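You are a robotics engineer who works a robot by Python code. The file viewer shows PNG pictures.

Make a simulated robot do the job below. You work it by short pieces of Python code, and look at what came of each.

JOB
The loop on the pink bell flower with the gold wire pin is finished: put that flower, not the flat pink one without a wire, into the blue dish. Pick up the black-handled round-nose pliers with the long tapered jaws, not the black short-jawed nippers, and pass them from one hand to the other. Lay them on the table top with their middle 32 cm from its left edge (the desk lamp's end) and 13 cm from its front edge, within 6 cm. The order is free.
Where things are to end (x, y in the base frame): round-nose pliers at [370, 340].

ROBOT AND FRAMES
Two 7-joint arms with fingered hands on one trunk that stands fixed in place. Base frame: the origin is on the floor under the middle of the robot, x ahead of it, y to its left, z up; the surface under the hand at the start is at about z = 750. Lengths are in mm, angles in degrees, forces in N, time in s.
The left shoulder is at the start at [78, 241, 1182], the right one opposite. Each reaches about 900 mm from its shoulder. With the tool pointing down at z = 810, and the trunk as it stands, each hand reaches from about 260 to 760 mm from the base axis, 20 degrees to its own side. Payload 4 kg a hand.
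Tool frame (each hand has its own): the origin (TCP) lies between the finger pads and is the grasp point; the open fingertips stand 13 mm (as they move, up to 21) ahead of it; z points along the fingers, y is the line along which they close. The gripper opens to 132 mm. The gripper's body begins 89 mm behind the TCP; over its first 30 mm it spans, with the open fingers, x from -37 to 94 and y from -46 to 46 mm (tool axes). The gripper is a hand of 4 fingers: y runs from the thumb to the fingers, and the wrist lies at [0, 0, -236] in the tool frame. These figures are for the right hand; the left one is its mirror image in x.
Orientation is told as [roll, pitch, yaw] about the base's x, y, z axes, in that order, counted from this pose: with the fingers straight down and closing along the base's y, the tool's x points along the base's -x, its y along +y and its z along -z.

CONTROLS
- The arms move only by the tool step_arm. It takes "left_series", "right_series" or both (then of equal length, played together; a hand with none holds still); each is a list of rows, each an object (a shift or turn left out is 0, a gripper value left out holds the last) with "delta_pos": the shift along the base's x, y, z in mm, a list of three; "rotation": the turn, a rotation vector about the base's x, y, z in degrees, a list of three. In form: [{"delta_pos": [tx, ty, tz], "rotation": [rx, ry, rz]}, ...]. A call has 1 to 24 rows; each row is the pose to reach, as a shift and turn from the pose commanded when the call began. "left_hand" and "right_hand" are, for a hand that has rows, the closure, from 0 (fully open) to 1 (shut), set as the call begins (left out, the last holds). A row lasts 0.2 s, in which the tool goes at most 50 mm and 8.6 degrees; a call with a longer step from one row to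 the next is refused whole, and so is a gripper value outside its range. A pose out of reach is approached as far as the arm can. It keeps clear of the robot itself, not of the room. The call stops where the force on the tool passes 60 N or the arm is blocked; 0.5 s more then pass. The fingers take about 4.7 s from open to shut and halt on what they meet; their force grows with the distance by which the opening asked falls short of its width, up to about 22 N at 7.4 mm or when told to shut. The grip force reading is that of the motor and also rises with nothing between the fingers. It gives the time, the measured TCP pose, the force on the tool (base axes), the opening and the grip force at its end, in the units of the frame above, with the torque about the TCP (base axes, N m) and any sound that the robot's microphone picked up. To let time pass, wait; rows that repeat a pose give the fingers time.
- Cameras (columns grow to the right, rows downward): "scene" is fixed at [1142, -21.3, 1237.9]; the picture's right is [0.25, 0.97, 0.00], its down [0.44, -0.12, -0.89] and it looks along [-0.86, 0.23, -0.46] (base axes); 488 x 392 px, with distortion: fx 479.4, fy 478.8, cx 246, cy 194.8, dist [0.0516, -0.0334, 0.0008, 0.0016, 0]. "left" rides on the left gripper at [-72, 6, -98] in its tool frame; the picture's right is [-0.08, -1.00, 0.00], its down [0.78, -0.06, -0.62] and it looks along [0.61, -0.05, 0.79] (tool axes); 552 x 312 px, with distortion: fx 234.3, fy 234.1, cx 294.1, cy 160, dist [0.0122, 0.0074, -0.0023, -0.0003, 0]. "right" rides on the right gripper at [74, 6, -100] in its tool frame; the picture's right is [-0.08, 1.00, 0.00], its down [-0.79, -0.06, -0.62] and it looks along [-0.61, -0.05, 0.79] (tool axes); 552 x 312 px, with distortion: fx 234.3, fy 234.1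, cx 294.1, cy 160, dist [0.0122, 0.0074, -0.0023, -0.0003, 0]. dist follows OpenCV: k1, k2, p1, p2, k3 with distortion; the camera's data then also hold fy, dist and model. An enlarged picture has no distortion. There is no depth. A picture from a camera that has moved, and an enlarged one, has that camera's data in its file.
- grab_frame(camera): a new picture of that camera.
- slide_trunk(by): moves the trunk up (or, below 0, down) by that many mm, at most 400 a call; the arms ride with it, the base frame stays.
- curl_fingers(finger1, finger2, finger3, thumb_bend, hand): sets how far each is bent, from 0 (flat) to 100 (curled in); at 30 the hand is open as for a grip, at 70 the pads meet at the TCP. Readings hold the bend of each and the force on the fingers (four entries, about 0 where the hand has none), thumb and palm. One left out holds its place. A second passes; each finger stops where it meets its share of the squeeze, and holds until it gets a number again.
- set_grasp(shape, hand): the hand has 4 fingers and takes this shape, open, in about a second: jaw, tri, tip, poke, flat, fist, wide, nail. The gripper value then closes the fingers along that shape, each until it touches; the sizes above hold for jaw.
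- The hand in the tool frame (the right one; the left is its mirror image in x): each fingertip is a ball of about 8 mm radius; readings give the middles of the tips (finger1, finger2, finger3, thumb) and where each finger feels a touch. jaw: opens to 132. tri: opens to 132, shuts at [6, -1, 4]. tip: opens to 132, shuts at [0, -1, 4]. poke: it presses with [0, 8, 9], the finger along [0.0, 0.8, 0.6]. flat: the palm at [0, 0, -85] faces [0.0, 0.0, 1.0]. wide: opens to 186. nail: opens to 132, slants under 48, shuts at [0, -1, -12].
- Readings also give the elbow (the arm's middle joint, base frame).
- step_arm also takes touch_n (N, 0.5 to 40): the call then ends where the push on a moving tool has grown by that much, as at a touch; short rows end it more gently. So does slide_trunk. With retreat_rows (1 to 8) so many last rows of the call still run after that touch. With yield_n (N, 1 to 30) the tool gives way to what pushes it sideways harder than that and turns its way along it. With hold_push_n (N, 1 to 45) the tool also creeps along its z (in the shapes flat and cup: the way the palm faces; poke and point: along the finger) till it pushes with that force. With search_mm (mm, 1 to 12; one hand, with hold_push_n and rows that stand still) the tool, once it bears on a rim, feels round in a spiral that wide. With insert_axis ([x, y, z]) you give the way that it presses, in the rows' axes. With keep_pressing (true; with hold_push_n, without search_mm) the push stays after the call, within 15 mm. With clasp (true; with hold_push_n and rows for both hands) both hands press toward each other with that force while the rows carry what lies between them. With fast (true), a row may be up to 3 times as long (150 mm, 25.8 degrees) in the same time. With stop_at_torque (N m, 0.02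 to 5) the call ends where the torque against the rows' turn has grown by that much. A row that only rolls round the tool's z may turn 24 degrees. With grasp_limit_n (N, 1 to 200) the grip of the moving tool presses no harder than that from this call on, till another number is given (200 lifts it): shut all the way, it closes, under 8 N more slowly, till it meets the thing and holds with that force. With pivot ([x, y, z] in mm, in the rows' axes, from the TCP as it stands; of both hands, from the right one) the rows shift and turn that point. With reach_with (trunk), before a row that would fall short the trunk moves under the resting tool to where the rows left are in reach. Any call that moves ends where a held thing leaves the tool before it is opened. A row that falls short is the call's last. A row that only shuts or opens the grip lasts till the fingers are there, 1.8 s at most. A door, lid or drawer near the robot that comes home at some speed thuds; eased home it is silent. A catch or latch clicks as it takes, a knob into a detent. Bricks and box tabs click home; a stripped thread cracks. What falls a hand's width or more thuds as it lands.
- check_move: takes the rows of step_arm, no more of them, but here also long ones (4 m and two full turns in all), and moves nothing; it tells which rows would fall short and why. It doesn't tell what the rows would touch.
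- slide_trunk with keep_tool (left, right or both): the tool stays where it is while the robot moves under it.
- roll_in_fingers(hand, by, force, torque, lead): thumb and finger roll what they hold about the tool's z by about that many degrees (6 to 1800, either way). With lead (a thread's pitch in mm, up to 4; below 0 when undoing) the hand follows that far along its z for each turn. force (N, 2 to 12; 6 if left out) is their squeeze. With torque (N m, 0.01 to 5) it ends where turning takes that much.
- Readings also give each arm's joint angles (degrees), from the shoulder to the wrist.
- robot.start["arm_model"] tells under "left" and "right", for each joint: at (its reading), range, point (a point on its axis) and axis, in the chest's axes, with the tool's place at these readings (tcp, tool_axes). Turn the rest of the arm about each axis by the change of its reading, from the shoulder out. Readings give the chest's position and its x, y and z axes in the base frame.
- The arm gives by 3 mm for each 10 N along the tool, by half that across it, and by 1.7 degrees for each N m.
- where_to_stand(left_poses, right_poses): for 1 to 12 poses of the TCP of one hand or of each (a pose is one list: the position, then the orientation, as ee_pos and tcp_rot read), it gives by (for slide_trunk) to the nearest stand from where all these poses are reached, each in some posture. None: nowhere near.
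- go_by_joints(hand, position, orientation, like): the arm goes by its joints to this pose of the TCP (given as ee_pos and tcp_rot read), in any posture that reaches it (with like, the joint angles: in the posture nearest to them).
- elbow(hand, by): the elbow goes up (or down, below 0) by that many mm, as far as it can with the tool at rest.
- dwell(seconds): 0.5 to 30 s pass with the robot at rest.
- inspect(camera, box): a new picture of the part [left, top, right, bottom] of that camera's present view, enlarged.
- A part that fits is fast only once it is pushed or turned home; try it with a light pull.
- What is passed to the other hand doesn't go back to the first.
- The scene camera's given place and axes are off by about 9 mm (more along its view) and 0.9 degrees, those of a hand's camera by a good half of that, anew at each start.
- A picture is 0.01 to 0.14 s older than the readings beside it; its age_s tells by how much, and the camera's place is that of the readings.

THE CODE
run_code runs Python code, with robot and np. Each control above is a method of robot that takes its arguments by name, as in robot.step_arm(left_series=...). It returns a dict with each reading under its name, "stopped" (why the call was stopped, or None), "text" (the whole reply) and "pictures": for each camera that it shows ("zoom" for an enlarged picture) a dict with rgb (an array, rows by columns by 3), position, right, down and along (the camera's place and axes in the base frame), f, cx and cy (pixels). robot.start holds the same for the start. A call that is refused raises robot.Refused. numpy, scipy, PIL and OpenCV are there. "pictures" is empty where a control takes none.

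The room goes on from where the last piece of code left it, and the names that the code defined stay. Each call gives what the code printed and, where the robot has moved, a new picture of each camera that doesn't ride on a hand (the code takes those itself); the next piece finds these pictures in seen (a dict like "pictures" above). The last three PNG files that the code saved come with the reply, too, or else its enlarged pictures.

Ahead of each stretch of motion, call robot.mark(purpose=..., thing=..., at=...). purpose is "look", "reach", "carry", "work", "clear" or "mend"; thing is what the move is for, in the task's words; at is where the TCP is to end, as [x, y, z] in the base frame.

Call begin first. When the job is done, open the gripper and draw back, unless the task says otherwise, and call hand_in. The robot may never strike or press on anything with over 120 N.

Request:
begin()

```text
The code runs in /workdir/runs/start0.
time: 0.0
left_ee_pos: [488.2, 425.2, 1100.4]
left_tcp_rot: [0.0, 0.0, 0.0]
left_force: [0.3, -0.3, -0.4]
left_wrist_torque: [-0.03, -0.02, 0.01]
left_finger_gap: 131.7
left_gripper_force: 0.0
left_shape: jaw
left_bend: [30.0, 30.0, 30.0, 30.0]
left_finger forces: [0.0, 0.1, 0.0, 0.0, 0.0, 0.0]
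left_fingertips: [[-23.2, 73.3, 4.6], [0.4, 74.3, 4.6], [22.8, 73.7, 5.1], [0.1, -76.1, 3.0]]
left_joint angles: [161.1, 3.1, -28.6, 99.0, 10.8, -57.9, 56.8]
left_elbow: [244.8, 275.2, 1480.8]
right_ee_pos: [598.7, -59.4, 1025.2]
right_tcp_rot: [0.0, 0.0, 0.0]
right_force: [0.5, 0.5, 0.0]
right_wrist_torque: [0.0, 0.0, 0.0]
right_finger_gap: 131.8
right_gripper_force: 0.0
right_shape: jaw
right_bend: [30.0, 30.0, 30.0, 30.0]
right_finger forces: [0.0, 0.1, 0.0, 0.0, 0.0, 0.1]
right_fingertips: [[23.0, 74.0, 4.9], [0.1, 73.9, 4.9], [-23.5, 73.4, 4.4], [-0.1, -75.4, 4.7]]
right_joint angles: [131.5, 6.3, 44.6, 76.1, 138.1, 67.5, 134.8]
right_elbow: [370.5, -261.0, 1363.7]
trunk travel left (down, up): [-195.0, 156.0]
chest position: [58.0, -0.0, 1183.7]
chest axes: [[0.9943, 0.0, -0.1067], [0.0, 1.0, 0.0], [0.1067, 0.0, 0.9943]]
at 0 s; pictures: scene
```

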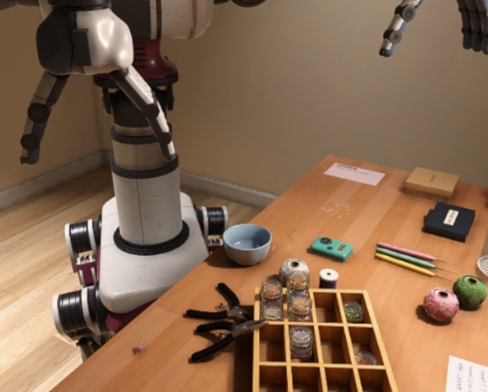

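```python
from PIL import Image
import cv2, json
print(robot.start.keys())
def save(p,name,scale=1):
    im=Image.fromarray(p['rgb'].astype('uint8'))
    if scale!=1: im=im.resize((int(im.width*scale),int(im.height*scale)),Image.LANCZOS)
    im.save(name)
S=robot.grab_frame(camera='scene')['pictures']['scene']
L=robot.grab_frame(camera='left')['pictures']['left']
R=robot.grab_frame(camera='right')['pictures']['right']
for p in (S,L,R): print({k:v for k,v in p.items() if k!='rgb'})
save(S,'s.png',2);save(L,'l.png',2);save(R,'r.png',2)
print(robot.start['arm_model'])
```

```text
dict_keys(['stopped', 'text', 'time', 'left_ee_pos', 'left_tcp_rot', 'left_force', 'left_wrist_torque', 'left_finger_gap', 'left_gripper_force', 'left_shape', 'left_bend', 'left_finger forces', 'left_fingertips', 'left_joint angles', 'left_elbow', 'right_ee_pos', 'right_tcp_rot', 'right_force', 'right_wrist_torque', 'right_finger_gap', 'right_gripper_force', 'right_shape', 'right_bend', 'right_finger forces', 'right_fingertips', 'right_joint angles', 'right_elbow', 'trunk travel left (down, up)', 'chest position', 'chest axes', 'pictures', 'arm_model'])
{'position': array([1142. ,  -21.3, 1237.9]), 'right': array([0.2544, 0.9671, 0.    ]), 'down': array([ 0.4417, -0.1162, -0.8896]), 'along': array([-0.8603,  0.2263, -0.4567]), 'f': 479.4, 'cx': 246.0, 'cy': 194.8, 'fy': 478.8, 'dist': array([ 0.0516, -0.0334,  0.0008,  0.0016,  0.    ]), 'model': 'radial', 'age_s': 0.054}
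{'position': array([ 558.6,  429.9, 1198.3]), 'right': array([ 7.830e-02, -9.969e-01,  3.000e-04]), 'down': array([-0.7844, -0.0614,  0.6172]), 'along': array([-0.6152, -0.0485, -0.7868]), 'f': 234.3, 'cx': 294.1, 'cy': 160.0, 'fy': 234.1, 'dist': array([ 0.0122,  0.0074, -0.0023, -0.0003,  0.    ]), 'model': 'radial', 'age_s': 0.037}
{'position': array([ 525.4,  -54.1, 1126.6]), 'right': array([ 7.650e-02,  9.971e-01, -8.000e-04]), 'down': array([ 0.7848, -0.0598,  0.6167]), 'along': array([ 0.6149, -0.0478, -0.7871]), 'f': 234.3, 'cx': 294.1, 'cy': 160.0, 'fy': 234.1, 'dist': array([ 0.0122,  0.0074, -0.0023, -0.0003,  0.    ]), 'model': 'radial', 'age_s': 0.053}
{'left': {'at': [161.14, 3.08, -28.59, 99.02, 10.84, -57.91, 56.83], 'range': [[-66.0, 170.0], [-23.0, 147.0], [-147.0, 147.0], [2.0, 144.0], [-164.0, 164.0], [-115.0, 115.0], [-172.0, 172.0]], 'point': [[20.0, 170.2, 0.0], [20.0, 241.2, 0.0], [53.2, 246.7, 97.3], [155.8, 274.2, 314.9], [246.7, 325.1, 296.0], [410.8, 424.9, 198.5], [416.6, 424.9, 143.8]], 'axis': [[0.0, -1.0, 0.0], [-0.9463, 0.0, 0.3233], [-0.3228, -0.0537, -0.9449], [-0.4681, 0.8768, 0.1101], [-0.7618, -0.4635, 0.4526], [0.544, -0.8371, 0.0583], [-0.1066, 0.0, 0.9943]], 'slides': [False, False, False, False, False, False, False], 'tcp': [436.0, 424.9, -36.5], 'tool_axes': [[-0.9943, 0.0001, -0.1066], [0.0001, 1.0, 0.0], [0.1066, 0.0, -0.9943]]}, 'right': {'at': [131.49, 6.29, 44.57, 76.1, 138.08, 67.52, 134.76], 'range': [[-66.0, 170.0], [-23.0, 147.0], [-147.0, 147.0], [2.0, 144.0], [-164.0, 164.0], [-115.0, 115.0], [-172.0, 172.0]], 'point': [[20.0, -170.2, 0.0], [20.0, -241.2, 0.0], [96.7, -252.5, 67.8], [291.6, -257.6, 211.3], [380.0, -199.9, 202.8], [529.3, -59.8, 136.0], [535.1, -59.8, 81.3]], 'axis': [[0.0, -1.0, 0.0], [0.6625, 0.0, -0.749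], [0.7445, -0.1096, 0.6585], [-0.4065, 0.7081, 0.5774], [0.693, 0.6508, -0.3103], [-0.7003, 0.71, -0.0749], [0.1064, 0.0001, -0.9943]], 'slides': [False, False, False, False, False, False, False], 'tcp': [554.4, -59.7, -99.0], 'tool_axes': [[-0.9943, -0.0001, -0.1064], [-0.0001, 1.0, 0.0001], [0.1064, 0.0001, -0.9943]]}}
at 0 s; pictures: s.png, l.png, r.png
```

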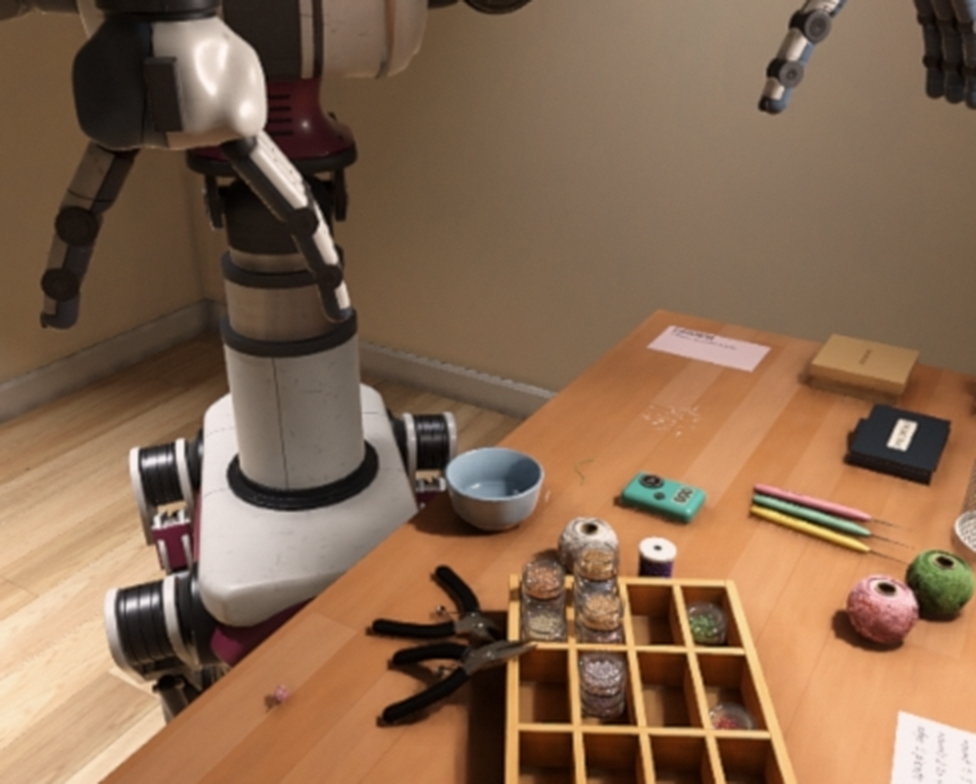

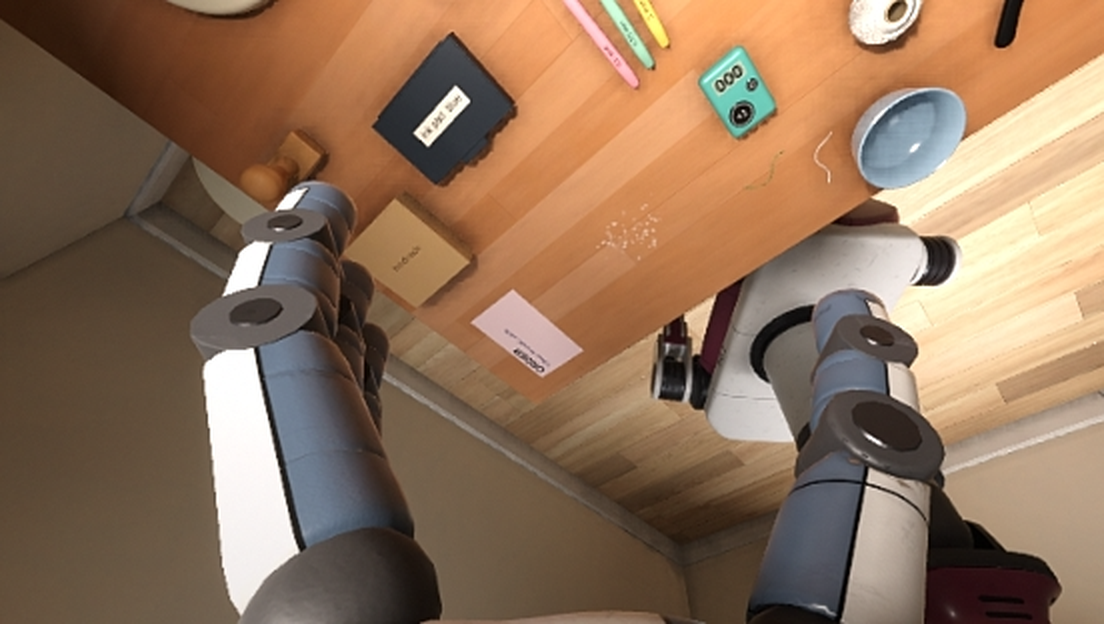

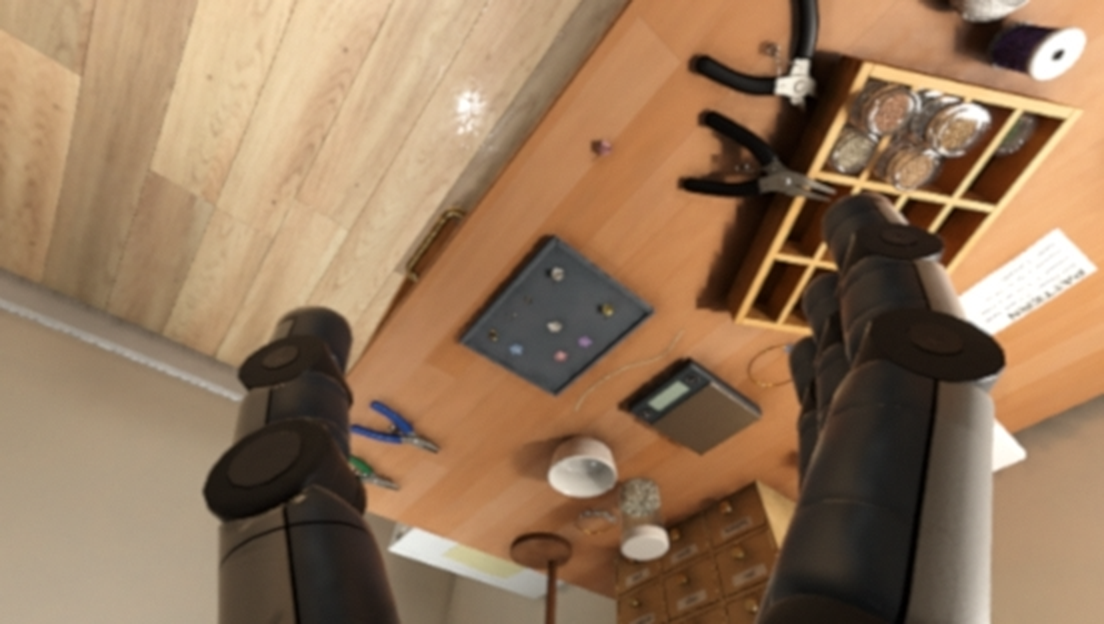

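```python
def zoom(cam,box,name=None):
    p=robot.inspect(camera=cam,box=list(box))['pictures']['zoom']
    if name: save(p,name)
    return p
z1=zoom('scene',[175,270,285,370],'z1.png')
z2=zoom('right',[330,0,440,110],'z2.png')
z3=zoom('right',[220,105,340,205],'z3.png')
for p in (z1,z2,z3): print(p['rgb'].shape,{k:v for k,v in p.items() if k!='rgb'})
```

```text
(392, 488, 3) {'position': array([1142. ,  -21.3, 1237.9]), 'right': array([0.2544, 0.9671, 0.    ]), 'down': array([ 0.4417, -0.1162, -0.8896]), 'along': array([-0.8603,  0.2263, -0.4567]), 'f': 1894.1, 'cx': 307.1, 'cy': -296.8, 'age_s': 0.054}
(315, 552, 3) {'position': array([ 525.4,  -54.1, 1126.6]), 'right': array([ 7.650e-02,  9.971e-01, -8.000e-04]), 'down': array([ 0.7848, -0.0598,  0.6167]), 'along': array([ 0.6149, -0.0478, -0.7871]), 'f': 677.3, 'cx': 15.1, 'cy': 457.3, 'age_s': 0.053}
(315, 552, 3) {'position': array([ 525.4,  -54.1, 1126.6]), 'right': array([ 7.650e-02,  9.971e-01, -8.000e-04]), 'down': array([ 0.7848, -0.0598,  0.6167]), 'along': array([ 0.6149, -0.0478, -0.7871]), 'f': 736.8, 'cx': 320.2, 'cy': 172.5, 'age_s': 0.053}
at 0 s; pictures: z1.png, z2.png, z3.png
```

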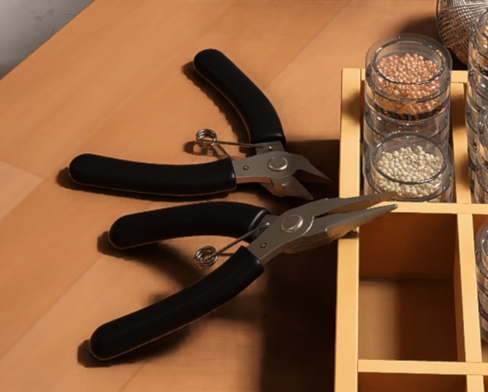

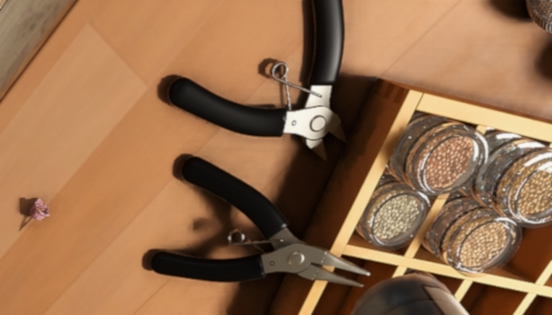

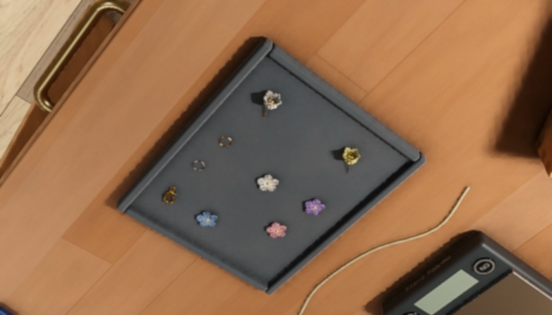

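```python
z4=zoom('scene',[119,328,159,368],'z4.png')
z5=zoom('right',[280,54,320,94],'z5.png')
z6=zoom('scene',[210,190,370,290],'z6.png')
for p in (z4,z5,z6): print(p['rgb'].shape,{k:v for k,v in p.items() if k!='rgb'})
```

```text
(392, 488, 3) {'position': array([1142. ,  -21.3, 1237.9]), 'right': array([0.2544, 0.9671, 0.    ]), 'down': array([ 0.4417, -0.1162, -0.8896]), 'along': array([-0.8603,  0.2263, -0.4567]), 'f': 4749.0, 'cx': 1297.9, 'cy': -1312.7, 'age_s': 0.054}
(315, 552, 3) {'position': array([ 525.4,  -54.1, 1126.6]), 'right': array([ 7.650e-02,  9.971e-01, -8.000e-04]), 'down': array([ 0.7848, -0.0598,  0.6167]), 'along': array([ 0.6149, -0.0478, -0.7871]), 'f': 1858.1, 'cx': 229.3, 'cy': 836.4, 'age_s': 0.053}
(392, 488, 3) {'position': array([1142. ,  -21.3, 1237.9]), 'right': array([0.2544, 0.9671, 0.    ]), 'down': array([ 0.4417, -0.1162, -0.8896]), 'along': array([-0.8603,  0.2263, -0.4567]), 'f': 1467.1, 'cx': 109.9, 'cy': 57.6, 'age_s': 0.054}
at 0 s; pictures: z4.png, z5.png, z6.png
```

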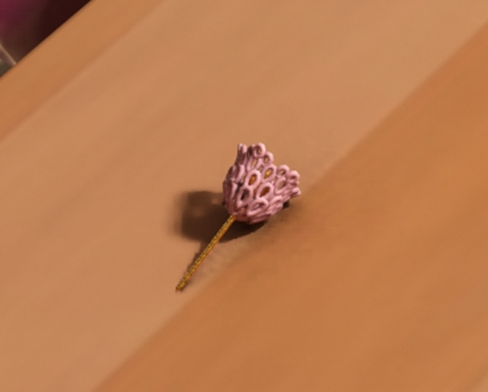

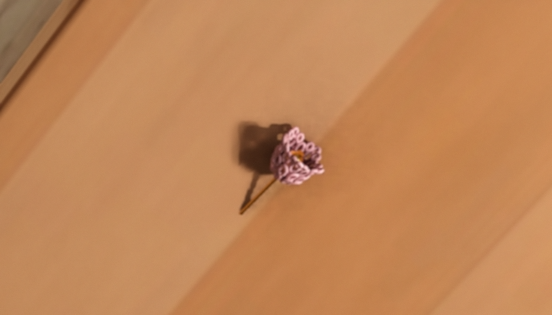

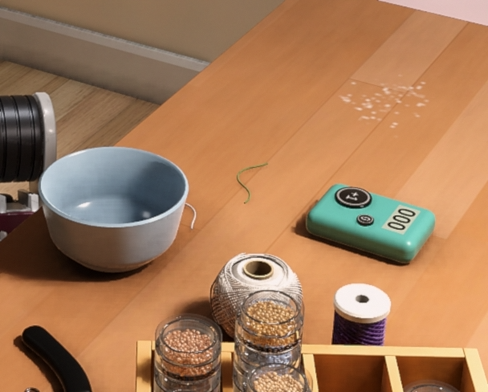

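```python
def ray(p,u,v):
    if 'dist' in p:
        K=np.array([[p['f'],0,p['cx']],[0,p.get('fy',p['f']),p['cy']],[0,0,1]])
        x,y=cv2.undistortPoints(np.array([[[u,v]]],float),K,np.array(p['dist'],float))[0,0]
    else:
        x=(u-p['cx'])/p['f'];y=(v-p['cy'])/p['f']
    d=x*np.array(p['right'])+y*np.array(p['down'])+np.array(p['along'])
    return np.array(p['position'],float),d/np.linalg.norm(d)
def onz(p,u,v,z=750):
    o,d=ray(p,u,v);return o+d*(z-o[2])/d[2]
def tri(*obs):
    A=np.zeros((3,3));b=np.zeros(3);rs=[]
    for p,u,v in obs:
        o,d=ray(p,u,v);M=np.eye(3)-np.outer(d,d);A+=M;b+=M@o;rs.append((o,M))
    X=np.linalg.solve(A,b)
    return X.round(1),[round(float(np.linalg.norm(M@(X-o))),1) for o,M in rs]
def proj(p,X):
    X=np.array(X,float)-p['position']
    c=np.array([X@p['right'],X@p['down'],X@p['along']])
    if 'dist' in p:
        K=np.array([[p['f'],0,p['cx']],[0,p.get('fy',p['f']),p['cy']],[0,0,1]])
        return cv2.projectPoints(c.reshape(1,1,3),np.zeros(3),np.zeros(3),K,np.array(p['dist'],float))[0][0,0]
    return np.array([p['cx']+p['f']*c[0]/c[2],p['cy']+p['f']*c[1]/c[2]])
np.set_printoptions(precision=2,suppress=True)
print('flower',tri((z4,259,185),(z5,297,157)))
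print('pin end',tri((z4,179,290),(z5,241,213)))
print('pin base',tri((z4,234,217),(z5,277,179)))
print('pivot',tri((z1,292,222),(z2,296,259)))
print('tipA',tri((z1,396,207),(z2,363,286)))
print('tipB',tri((z1,394,195),(z2,370,274)))
print('handle near end',tri((z1,102,345),(z2,159,262)))
print('handle far end',tri((z1,120,232),(z2,190,168)))
print('nipper pivot',tri((z1,278,163),(z2,318,124)))
print('nipper h1',tri((z1,80,169),(z2,177,89)))
print('tray corner',tri((z1,343,69),(z2,410,90)))
print('dish',tri((S,247.5,237),(L,455,69)))
print('table corner',tri((S,329,154.5),(L,268,202)), onz(S,329,154.5),onz(L,268,202))
print('edge',onz(S,52,392),onz(S,247,221),onz(L,552,25),onz(R,315,0),onz(R,175,186))
print('target in S',proj(S,[370,340,750]),'L',proj(L,[370,340,750]))
z7=zoom('scene',[184,305,274,370],'z7.png')
z8=zoom('right',[335,52,425,105],'z8.png')
z9=zoom('left',[220,0,500,200],'z9.png')
```

```text
flower (array([643.5, -42.9, 764.4]), [7.5, 7.5])
pin end (array([655. , -54.5, 760. ]), [7.5, 7.5])
pin base (array([647.6, -46.8, 763.7]), [7.7, 7.7])
pivot (array([671.2,  89. , 789.4]), [9.0, 9.0])
tipA (array([684.4, 121.9, 799.4]), [8.7, 8.7])
tipB (array([678.1, 123.6, 799. ]), [8.2, 8.2])
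handle near end (array([679. ,  22.6, 760.7]), [7.8, 7.8])
handle far end (array([629.4,  36.5, 761.5]), [8.6, 8.6])
nipper pivot (array([612.9,  98.2, 763.8]), [9.4, 9.4])
nipper h1 (array([592.4,  27.5, 761.2]), [8.9, 8.9])
tray corner (array([596.1, 127.8, 787.4]), [9.7, 9.7])
dish (array([458.5, 158. , 796. ]), [4.1, 4.1])
table corner (array([ 90.2, 467.4, 774.6]), [9.2, 9.2]) [ 51.83 493.54 750.  ] [ 51.45 464.08 750.  ]
edge [ 675.41 -145.26  750.  ] [335.27 192.99 750.  ] [519.96   2.72 750.  ] [554.05 -28.83 750.  ] [ 873.38 -347.49  750.  ]
target in S [321.9 220.1] L [331.18  98.83]
at 0 s; pictures: z7.png, z8.png, z9.png
```

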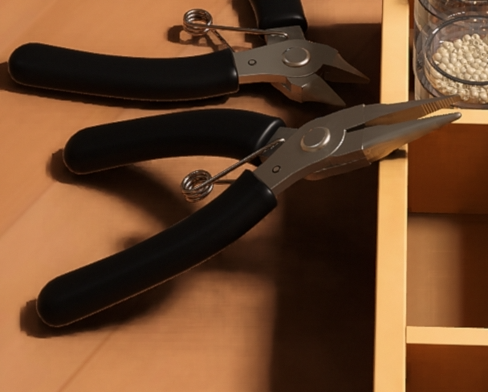

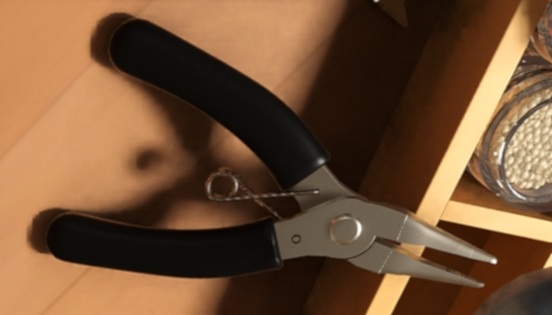

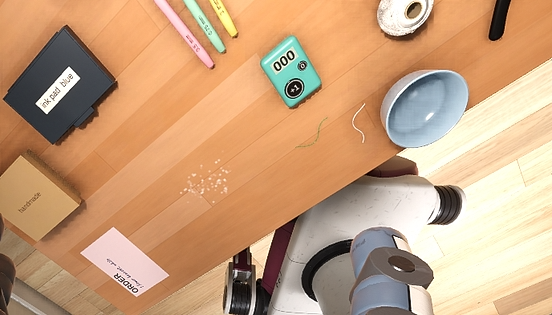

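```python
import time
from scipy.spatial.transform import Rotation as Rot
R0=np.diag([-1.,1,-1])
def rpy2R(rpy): return Rot.from_euler('xyz',rpy,degrees=True).as_matrix()@R0
def R2rpy(M): return Rot.from_matrix(M@R0.T).as_euler('xyz',degrees=True)
def mosaic(cam,box=None,k=3):
    W,H=(488,392) if cam=='scene' else (552,312)
    f0,cx0,cy0=(479.4,246,194.8) if cam=='scene' else (234.3,294.1,160)
    if box is None: box=(0,0,W,H)
    l,t,r,b=box
    tw,th=W/k,H/k
    nx=max(1,int(np.ceil((r-l-tw)/(tw*0.95)))+1); ny=max(1,int(np.ceil((b-t-th)/(th*0.95)))+1)
    f=f0*k;cx=(cx0-l)*k;cy=(cy0-t)*k
    out=np.zeros((int((b-t)*k),int((r-l)*k),3),np.uint8)
    for x in np.linspace(l,max(l,r-tw),nx):
        for y in np.linspace(t,max(t,b-th),ny):
            p=zoom(cam,[int(x),int(y),int(min(W,x+tw)),int(min(H,y+th))])
            s=f/p['f'];M=np.array([[s,0,cx-s*p['cx']],[0,s,cy-s*p['cy']]])
            w=cv2.warpAffine(p['rgb'].astype('uint8'),M,out.shape[1::-1],flags=cv2.INTER_CUBIC)
            m=np.zeros(p['rgb'].shape[:2],np.uint8);m[2:-2,2:-2]=255
            m=cv2.warpAffine(m,M,out.shape[1::-1])>254
            out[m]=w[m]
    q={k_:np.array(p[k_],float) for k_ in('position','right','down','along')};q.update(rgb=out,f=f,cx=cx,cy=cy,cam=cam)
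    return q
t=time.time()
st=robot.start
MR0=mosaic('right',(130,0,552,312),3);MR0['tcp']=(np.array(st['right_ee_pos']),rpy2R(st['right_tcp_rot']))
ML0=mosaic('left',(90,0,552,220),3);ML0['tcp']=(np.array(st['left_ee_pos']),rpy2R(st['left_tcp_rot']))
MS0=mosaic('scene',None,3)
print(time.time()-t)
save(MR0,'mr0.png');save(ML0,'ml0.png');save(MS0,'ms0.png')
```

```text
21.25502634048462
at 0 s; pictures: mr0.png, ml0.png, ms0.png
```

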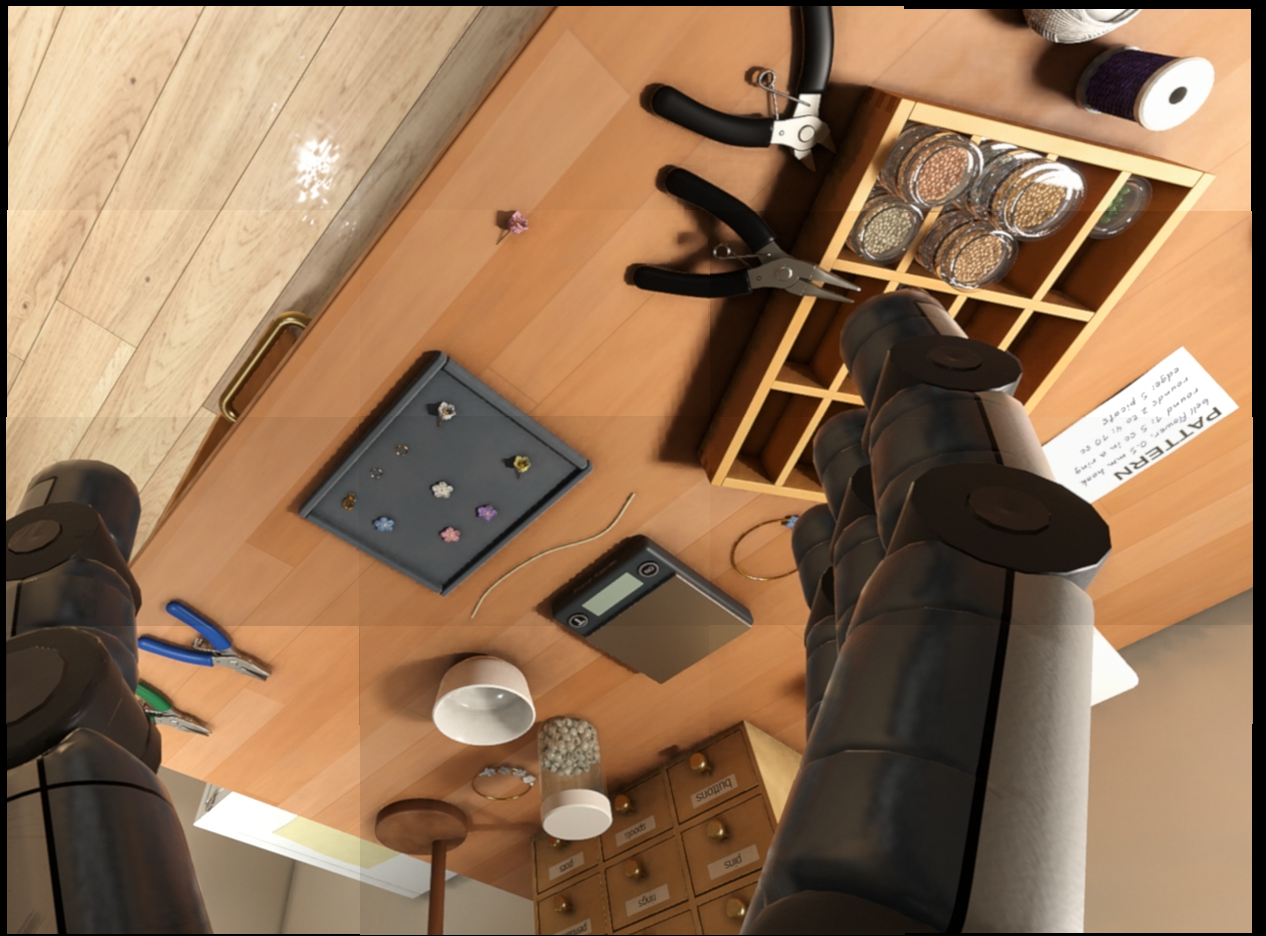

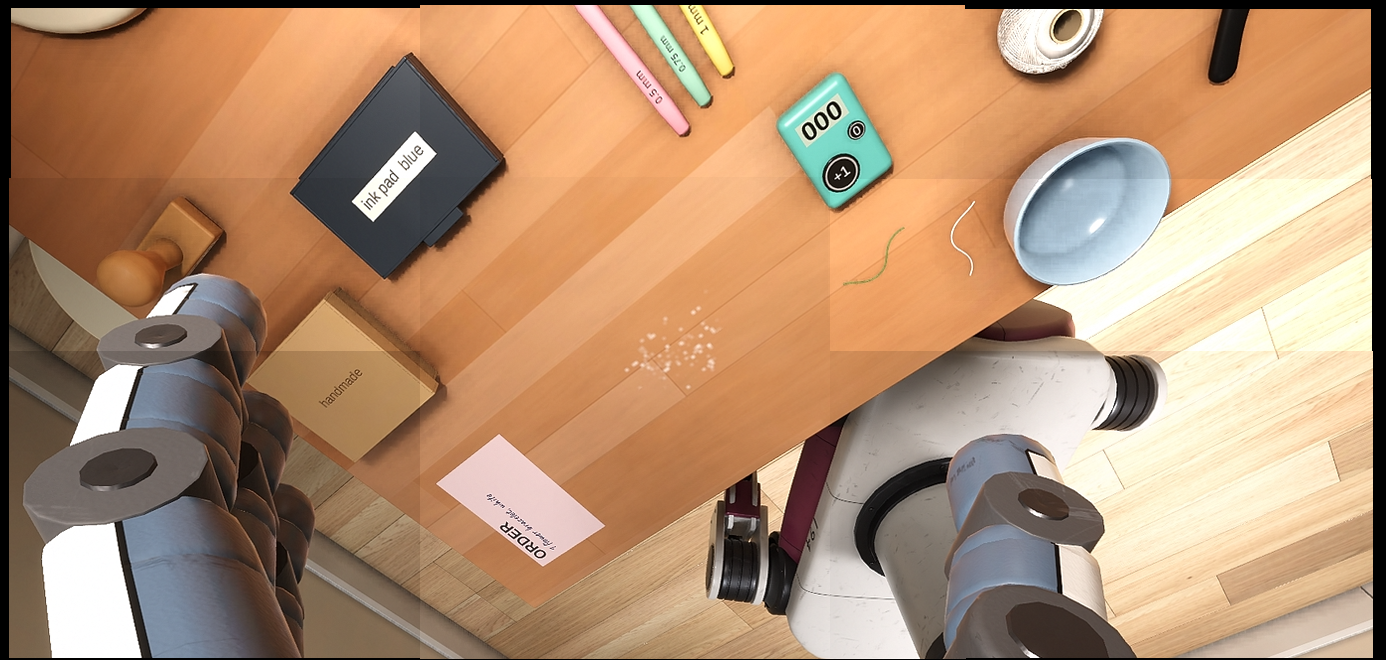

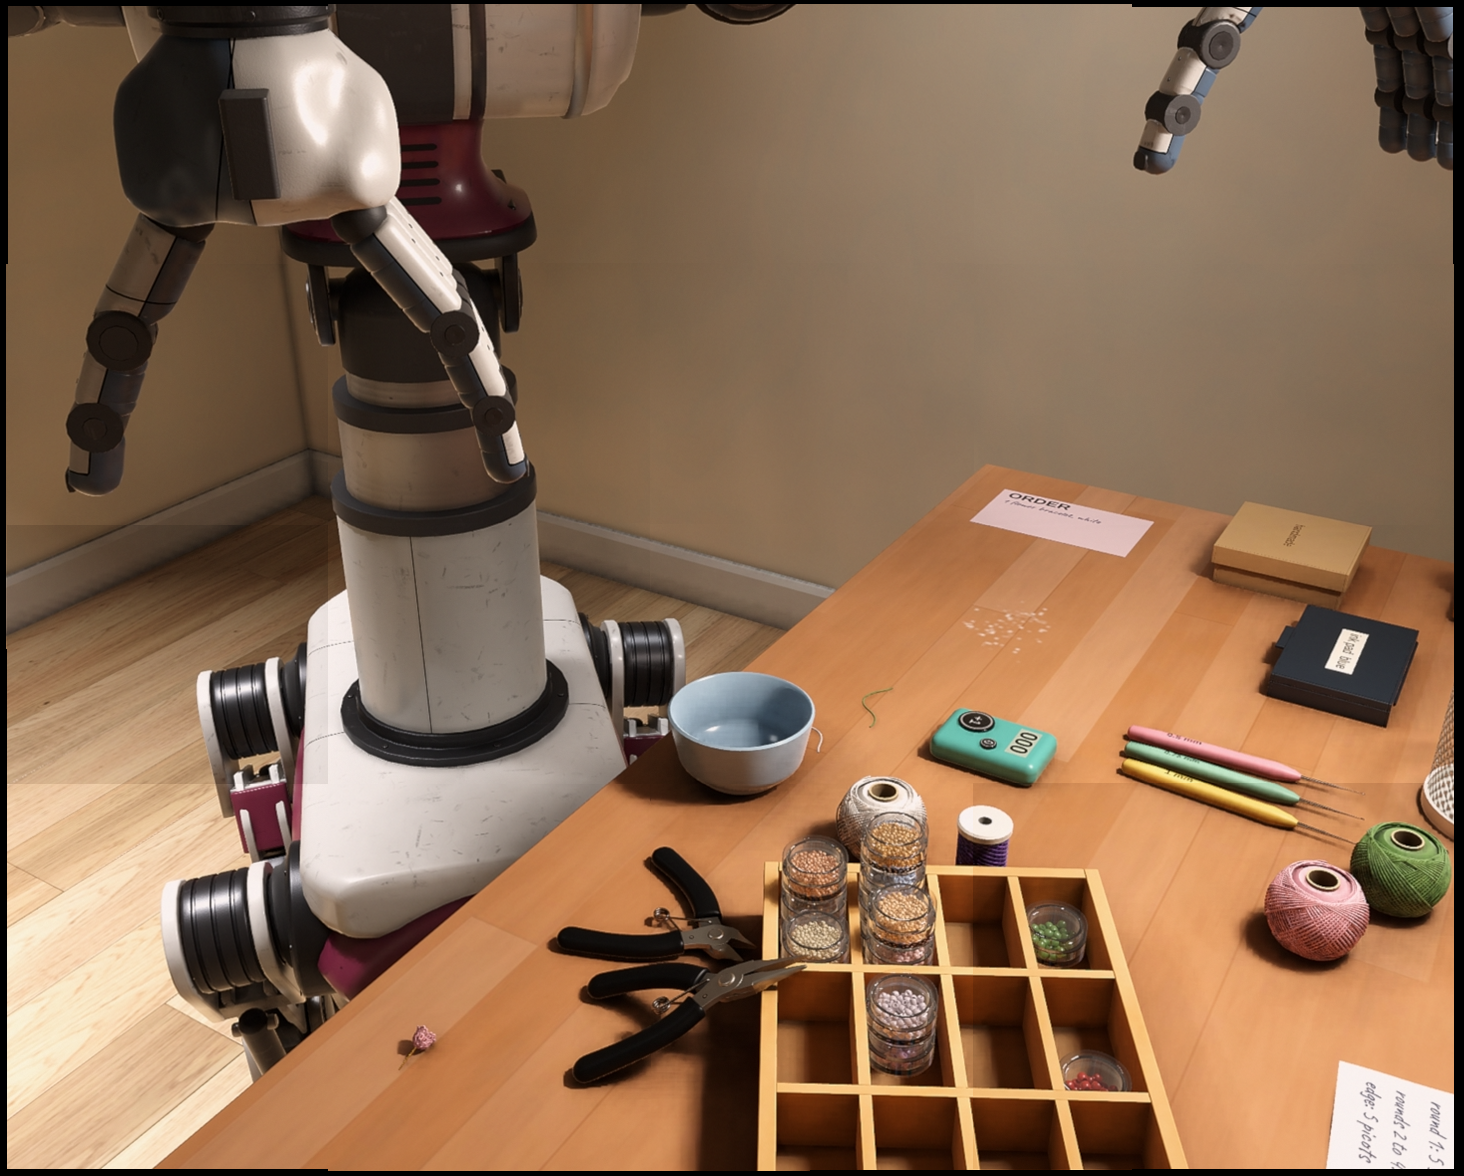

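```python
from scipy.optimize import least_squares
V={'S':MS0,'L':ML0,'R':MR0}
F={ # name:(on table?, {view:(u,v)})
'corner':(0,{'S':(988,464),'L':(535,608)}),
'c1':(0.3,{'S':(1004,489),'L':(546,566)}),'c2':(0.3,{'S':(1153,520),'L':(437,483)}),'c3':(0.3,{'S':(1126,557),'L':(499,434)}),'c4':(0.3,{'S':(970,521),'L':(605,526)}),
'g1':(0.5,{'S':(892,688),'L':(843,284)}),'g2':(0.5,{'S':(868,727),'L':(904,228)}),
'b1':(None,{'S':(976,720),'L':(841,174)}),'b0':(None,{'S':(988,742),'L':(856,130)}),
'core':(None,{'S':(883,790),'L':(1067,24)}),'ink':(None,{'S':(1347,651),'L':(394,176)}),
'h1':(None,{'S':(1213,545),'L':(437,390)}),'h2':(None,{'S':(1346,591),'L':(329,300)}),'h3':(None,{'S':(1243,502),'L':(360,461)}),
'spool':(None,{'S':(985,821),'R':(1178,95)}),'t1':(None,{'S':(765,862),'R':(902,98)}),'t2':(None,{'S':(1098,869),'R':(1216,174)}),
'npiv':(None,{'S':(717,937),'R':(808,133)}),'piv':(None,{'S':(727,982),'R':(786,272)}),
'pin':(0.5,{'S':(401,1069),'R':(497,246)}),'plank':(0,{'S':(474,918),'R':(570,30)}),'pat':(0.3,{'S':(1339,1061),'R':(1183,346)}),
'x3':(None,{'S':(1030,972),'R':(1031,305)}),
}
known=[('S',(97,470),(598.7,-135.4,1021.2)),('S',(503,460),(621.7,14.6,1020.3)),('S',(1156,154),(488.2,349.2,1096.5)),('S',(1395,137),(465.2,499.2,1095.6)),('S',(1421,144),(488.2,499.2,1095.6))]
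CAL={c:np.zeros(6) for c in('scene','left','right')}
def corr(p,cam=None,c=None):
    cam=cam or p['cam']
    if c is None:c=CAL[cam]
    A=np.array([p['right'],p['down'],p['along']],float).T
    B=A@Rot.from_rotvec(c[3:],degrees=True).as_matrix()
    q=dict(p);q.update(position=np.array(p['position'])+A@c[:3],right=B[:,0],down=B[:,1],along=B[:,2]);return q
ZT=[750,3.0]
def BA(verbose=True):
    names=list(F);cams=['scene','left','right']
    X0=[tri(*[(corr(V[v]),*uv) for v,uv in F[n][1].items()])[0] for n in names]
    x0=np.concatenate([CAL[c] for c in cams]+[[ZT[0]]]+X0)
    def res(x,show=False):
        C={c:x[6*i:6*i+6] for i,c in enumerate(cams)};zt=x[18];P=x[19:].reshape(-1,3)
        W={v:corr(p,c=C[p['cam']]) for v,p in V.items()}
        r=[C['scene']/[5,5,8,.55,.55,.55],C['left']/[3,3,4,.3,.3,.3],C['right']/[3,3,4,.3,.3,.3],[(zt-ZT[0])/ZT[1]]]
        for n,X in zip(names,P):
            h,o=F[n];e=[]
            if h is not None:r.append([(X[2]-zt-h)/0.3])
            for v,uv in o.items():
                d=proj(W[v],X)-uv; sg=np.hypot(1.0,0.25*W[v]['f']/np.linalg.norm(X-W[v]['position']))
                r.append(d/sg);e.append((v,d.round(1).tolist()))
            if show:print(n,X.round(1),e)
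        for v,uv,X in known:
            d=proj(W[v],X)-uv;sg=np.hypot(1.5,0.8*W[v]['f']/np.linalg.norm(X-W[v]['position']))
            r.append(d/sg)
            if show:print('known',v,d)
        return np.concatenate(r)
    s=least_squares(res,x0,loss='soft_l1',f_scale=2)
    for i,c in enumerate(cams):CAL[c]=s.x[6*i:6*i+6]
    sd=np.sqrt(np.diag(np.linalg.inv(s.jac.T@s.jac)))
    if verbose:res(s.x,True)
    print(CAL,'zt',s.x[18],'cost',s.cost,'\nsd',sd[:19])
    return dict(zip(names,s.x[19:].reshape(-1,3)))
P=BA()
def drawball(im,p,X,r,col=(0,255,0)):
    d=np.array(X)-p['position'];D=np.linalg.norm(d);d/=D
    a=np.cross(d,[0.3,0.5,0.8]);a/=np.linalg.norm(a);b=np.cross(d,a);rr=r*D/np.sqrt(D*D-r*r)
    pts=np.array([proj(p,X+rr*(np.cos(t)*a+np.sin(t)*b)) for t in np.linspace(0,2*np.pi,48)])
    cv2.polylines(im,[pts.round().astype(np.int32)],True,col,1)
for M,n in((MR0,'a.png'),(ML0,'b.png')):
    im=M['rgb'].copy()
    for tp in([23,74,4.8],[0,74,4.8],[-23,74,4.8],[0,-75.8,4]):
        X=M['tcp'][0]+M['tcp'][1]@np.array(tp)
        drawball(im,corr(M),X,8.5);drawball(im,M,X,8.5,(255,0,0))
    Image.fromarray(im).save(n)
```

```text
corner [ 53.9 468.8 750. ] [('S', [-0.2, -0.5]), ('L', [-0.1, -0.4])]
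c1 [111.3 459.4 750.3] [('S', [-0.4, 0.3]), ('L', [-0.4, -0.0])]
c2 [199.6 551.  750.3] [('S', [0.7, 1.0]), ('L', [0.5, 1.0])]
c3 [254.2 498.9 750.3] [('S', [-0.1, -0.3]), ('L', [-0.1, -0.2])]
c4 [164.2 408.4 750.3] [('S', [0.2, -0.4]), ('L', [0.3, -0.1])]
g1 [395.9 262.8 750.5] [('S', [-0.0, -0.0]), ('L', [-0.0, -0.0])]
g2 [436.  233.7 750.5] [('S', [0.2, -0.3]), ('L', [0.2, -0.0])]
b1 [469.3 289.2 767.7] [('S', [-0.2, -0.1]), ('L', [-0.2, -0.2])]
b0 [493.4 287.1 767.8] [('S', [-0.1, -0.0]), ('L', [-0.1, -0.1])]
core [553.1 202.  788.8] [('S', [0.1, 0.1]), ('L', [0.1, 0.1])]
ink [447.2 554.8 767.1] [('S', [0.4, 0.1]), ('L', [0.3, 0.2])]
h1 [308.5 536.7 780.8] [('S', [0.9, 0.3]), ('L', [0.7, 0.6])]
h2 [363.  610.  762.3] [('S', [-2.4, -0.3]), ('L', [-1.5, -1.0])]
h3 [240.9 600.7 779.5] [('S', [-0.1, -0.0]), ('L', [-0.1, -0.1])]
spool [596.4 241.2 793. ] [('S', [-0.1, 0.1]), ('R', [0.1, 0.0])]
t1 [590.6 128.1 783.5] [('S', [-0.2, 0.2]), ('R', [0.2, 0.0])]
t2 [634.3 285.4 783.3] [('S', [-0.7, 0.8]), ('R', [0.7, 0.2])]
npiv [608.1 100.1 756.6] [('S', [0.7, -0.4]), ('R', [-0.7, -0.1])]
piv [667.2  91.4 782.3] [('S', [0.7, -0.4]), ('R', [-0.8, -0.1])]
pin [653.5 -53.8 750.6] [('S', [-0.8, 0.7]), ('R', [1.1, -0.6])]
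plank [557.8 -14.5 750. ] [('S', [0.2, -0.5]), ('R', [-0.3, 0.2])]
pat [745.5 351.8 750.3] [('S', [0.2, -0.2]), ('R', [-0.3, -0.1])]
x3 [694.6 223.2 784. ] [('S', [-0.2, 0.1]), ('R', [0.2, 0.0])]
known S [0.36 0.98]
known S [1.02 0.27]
known S [-0.78  0.7 ]
known S [-0.68 -1.27]
known S [ 1.6  -0.57]
{'scene': array([ 3.57,  7.99,  3.95,  0.16, -1.12, -0.53]), 'left': array([ -1.1 ,  -2.08, -17.28,   0.36,  -0.23,  -0.05]), 'right': array([ 2.76, -2.28, -4.76,  0.33,  0.61,  0.22])} zt 750.0046154652995 cost 24.645117592159338 
sd [2.62 1.95 1.6  0.17 0.21 0.11 2.32 2.36 2.01 0.28 0.24 0.19 1.49 2.37
 2.07 0.28 0.24 0.19 1.93]
at 0 s; pictures: a.png, b.png
```

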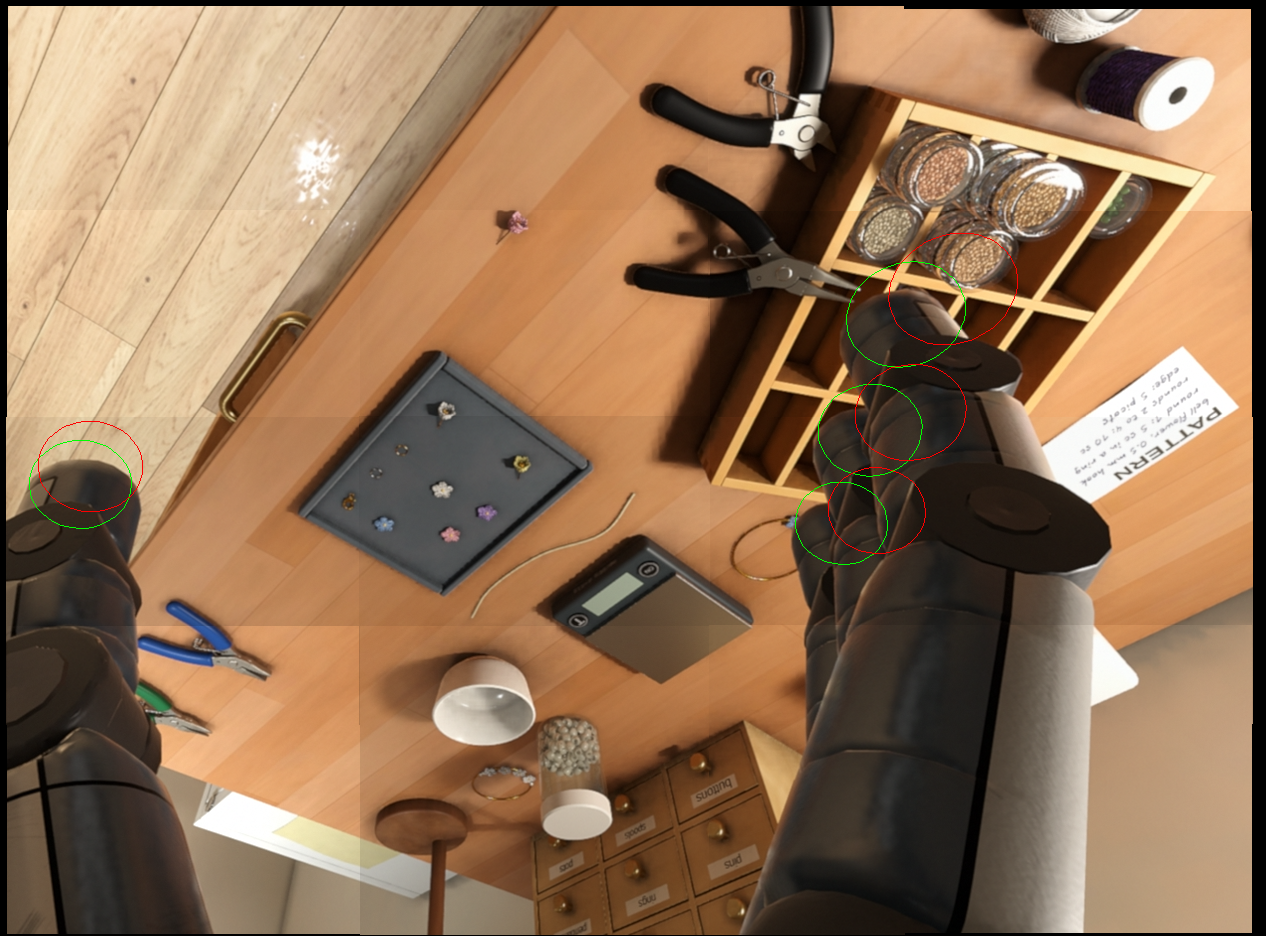

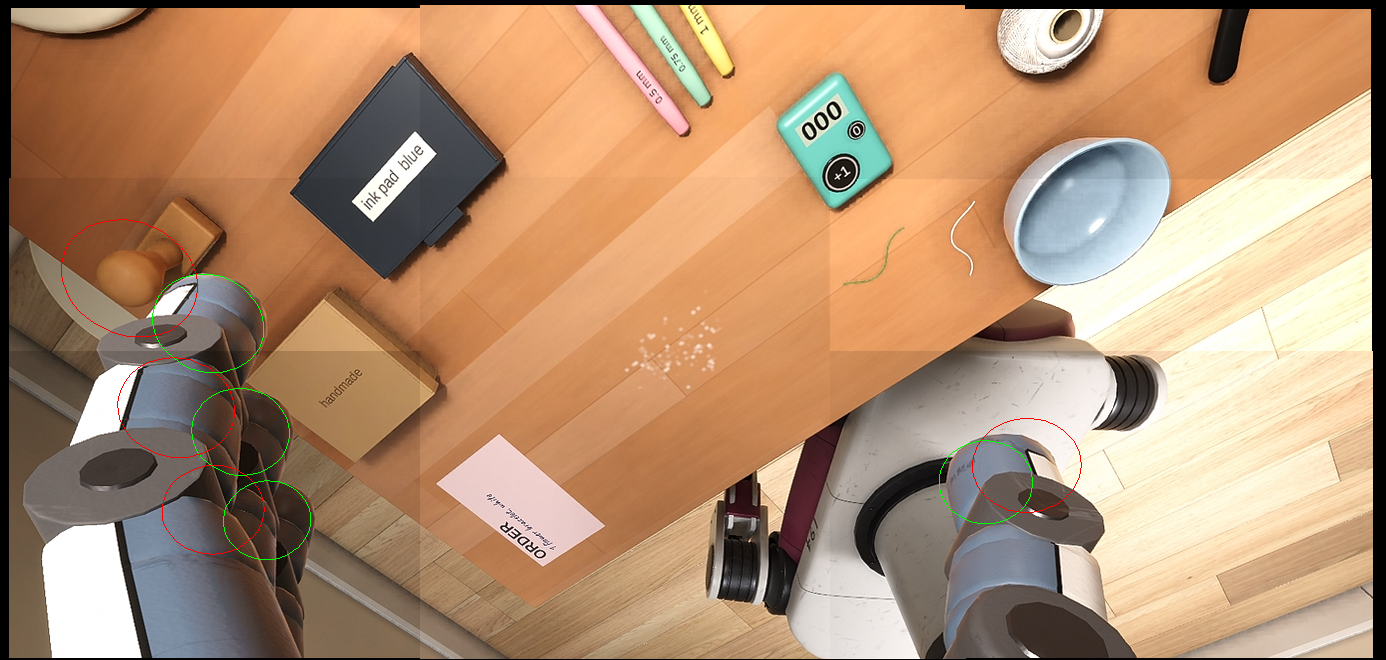

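```python
def T(M,tp): return M['tcp'][0]+M['tcp'][1]@np.array(tp,float)
tips0=([23,74,4.8],[0,74,4.8],[-23,74,4.8],[0,-75.8,4])
for uv,tp in zip([(899,341),(865,454),(837,545),(83,511)],tips0): known.append(('R',uv,T(MR0,tp)))
for uv,tp in zip([(212,323),(245,435),(272,524),(1000,484)],tips0): known.append(('L',uv,T(ML0,np.array(tp)*[-1,1,1])))
del F['h2']
P=BA()
cs=lambda p:corr(p,'scene');cr=lambda p:corr(p,'right');cl=lambda p:corr(p,'left')
print('flower',tri((cs(z4),259,185),(cr(z5),297,157)))
print('pin end',tri((cs(z4),179,290),(cr(z5),241,213)))
print('pin base',tri((cs(z4),234,217),(cr(z5),277,179)))
print('pivot',tri((cs(z7),315,138),(cr(z8),345,229)))
print('tipA',tri((cs(z7),459,116),(cr(z8),484,285)))
print('tipB',tri((cs(z7),457,100),(cr(z8),496,261)))
print('handle near end',tri((cs(z7),58,305),(cr(z8),70,237)))
print('handle far end',tri((cs(z7),84,152),(cr(z8),134,44)))
print('handle near start',tri((cs(z7),262,188),(cr(z8),277,244)))
print('handle far start',tri((cs(z7),268,137),(cr(z8),304,171)))
def ortho(p,x0,x1,y0,y1,z=750,s=3):
    # picture: up = +x, left = +y
    ys=np.arange(y1,y0,-1/s);xs=np.arange(x1,x0,-1/s)
    Y,X=np.meshgrid(ys,xs);D=np.stack([X,Y,np.full_like(X,z)],-1)-p['position']
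    w=D@p['along'];u=p['cx']+p['f']*(D@p['right'])/w;v=p['cy']+p['f']*(D@p['down'])/w
    im=cv2.remap(p['rgb'].astype('uint8'),u.astype('f'),v.astype('f'),cv2.INTER_LINEAR)
    for x in range(int(np.ceil(x0/50))*50,int(x1)+1,50):
        r=int((x1-x)*s);cv2.line(im,(0,r),(im.shape[1],r),(255,255,255),1);cv2.putText(im,str(x),(2,r-2),0,.45,(0,255,0),1)
    for y in range(int(np.ceil(y0/50))*50,int(y1)+1,50):
        c=int((y1-y)*s);cv2.line(im,(c,0),(c,im.shape[0]),(255,255,255),1);cv2.putText(im,str(y),(c+2,12),0,.45,(0,255,0),1)
    return im
Image.fromarray(ortho(corr(ML0),30,600,50,750,750,1.6)).save('o1.png')
Image.fromarray(ortho(corr(MR0),500,800,-120,260,755,3)).save('o2.png')
# dish rim
rimS=[(668,712),(815,708),(742,672),(742,751)];rimL=[(1171,190),(1120,138),(1015,235),(1062,285)]
def rres(x):
    r=[]
    for M,pts in((MS0,rimS),(ML0,rimL)):
        for uv in pts:r.append(np.linalg.norm(onz(corr(M),*uv,x[2])[:2]-x[:2])-x[3])
    return r
s=least_squares(rres,[458,158,795,43]);print('dish',s.x,s.fun)
```

```text
corner [ 51.4 471.7 747.8] [('S', [-0.3, -0.6]), ('L', [-0.2, -0.5])]
c1 [108.9 462.3 748.2] [('S', [-0.5, 0.2]), ('L', [-0.5, -0.1])]
c2 [197.7 553.7 748.2] [('S', [0.4, 1.3]), ('L', [0.2, 0.9])]
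c3 [252.1 501.4 748.1] [('S', [-0.4, -0.1]), ('L', [-0.3, -0.2])]
c4 [161.8 411.  748.1] [('S', [0.1, -0.4]), ('L', [0.2, -0.1])]
g1 [393.4 264.6 748.3] [('S', [-0.1, 0.0]), ('L', [-0.1, -0.0])]
g2 [433.4 235.4 748.3] [('S', [0.2, -0.3]), ('L', [0.3, 0.0])]
b1 [467.  291.  765.8] [('S', [-0.2, -0.1]), ('L', [-0.2, -0.2])]
b0 [491.  288.9 765.8] [('S', [-0.1, -0.0]), ('L', [-0.1, -0.1])]
core [550.4 203.5 786.6] [('S', [0.3, 0.2]), ('L', [0.2, 0.2])]
ink [446.  556.5 765.9] [('S', [-0.2, -0.0]), ('L', [-0.2, -0.1])]
h1 [307.4 538.7 779.5] [('S', [0.7, 0.3]), ('L', [0.6, 0.5])]
h3 [240.1 602.8 778.3] [('S', [-0.3, -0.1]), ('L', [-0.2, -0.2])]
spool [593.6 242.6 790.7] [('S', [-0.3, 0.3]), ('R', [0.3, 0.1])]
t1 [587.6 129.1 781.2] [('S', [-0.3, 0.2]), ('R', [0.3, 0.0])]
t2 [631.8 287.  781. ] [('S', [-0.9, 1.0]), ('R', [0.9, 0.3])]
npiv [605.2 101.  754.2] [('S', [0.8, -0.4]), ('R', [-0.8, -0.1])]
piv [664.3  92.2 780. ] [('S', [0.9, -0.4]), ('R', [-1.0, -0.1])]
pin [650.6 -53.4 748.4] [('S', [-0.4, 0.3]), ('R', [0.5, -0.3])]
plank [554.7 -13.7 747.7] [('S', [0.5, -0.9]), ('R', [-0.5, 0.4])]
pat [743.6 353.7 748.1] [('S', [0.2, -0.2]), ('R', [-0.3, -0.1])]
x3 [692.1 224.5 781.8] [('S', [-0.2, 0.1]), ('R', [0.2, 0.0])]
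known S [-1.16  1.1 ]
known S [0.97 0.5 ]
known S [-0.68  0.26]
known S [-0.92 -1.59]
known S [ 1.46 -0.8 ]
known R [0.68 1.68]
known R [ 0.16 -0.27]
known R [ 0.31 -1.71]
known R [ 0.88 -3.19]
known L [-0.17  1.33]
known L [-0.44 -0.86]
known L [-0.85 -0.68]
known L [ 0.93 -0.94]
{'scene': array([ 1.74,  6.85,  4.97,  0.07, -0.95, -0.55]), 'left': array([ -2.85,  -2.87, -14.68,   0.24,  -0.31,   0.09]), 'right': array([ 2.73, -7.24, -5.68,  0.14,  0.65,  0.33])} zt 747.8201046383797 cost 23.71403339310786 
sd [2.32 1.76 1.44 0.15 0.18 0.1  0.8  0.72 0.73 0.23 0.2  0.13 0.59 0.66
 0.68 0.22 0.15 0.14 1.18]
flower (array([638.1, -42.2, 752.4]), [0.4, 0.4])
pin end (array([650. , -53.9, 747.7]), [0.2, 0.2])
pin base (array([642.4, -46.1, 751.6]), [0.1, 0.1])
pivot (array([664.4,  91.2, 781.7]), [0.2, 0.2])
tipA (array([677.2, 124.3, 793.2]), [0.1, 0.1])
tipB (array([671.1, 125.8, 792.8]), [0.3, 0.3])
handle near end (array([673.6,  26. , 751.6]), [0.8, 0.8])
handle far end (array([623.1,  39.7, 751.7]), [0.4, 0.4])
handle near start (array([670.3,  76.8, 774.3]), [0.0, 0.0])
handle far start (array([651.8,  81.9, 772.7]), [0.5, 0.5])
dish [461.03 148.01 790.43  42.01] [-0.19  0.44  0.15  0.48  0.07 -0.58 -0.44  0.05]
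at 0 s; pictures: o1.png, o2.png
```

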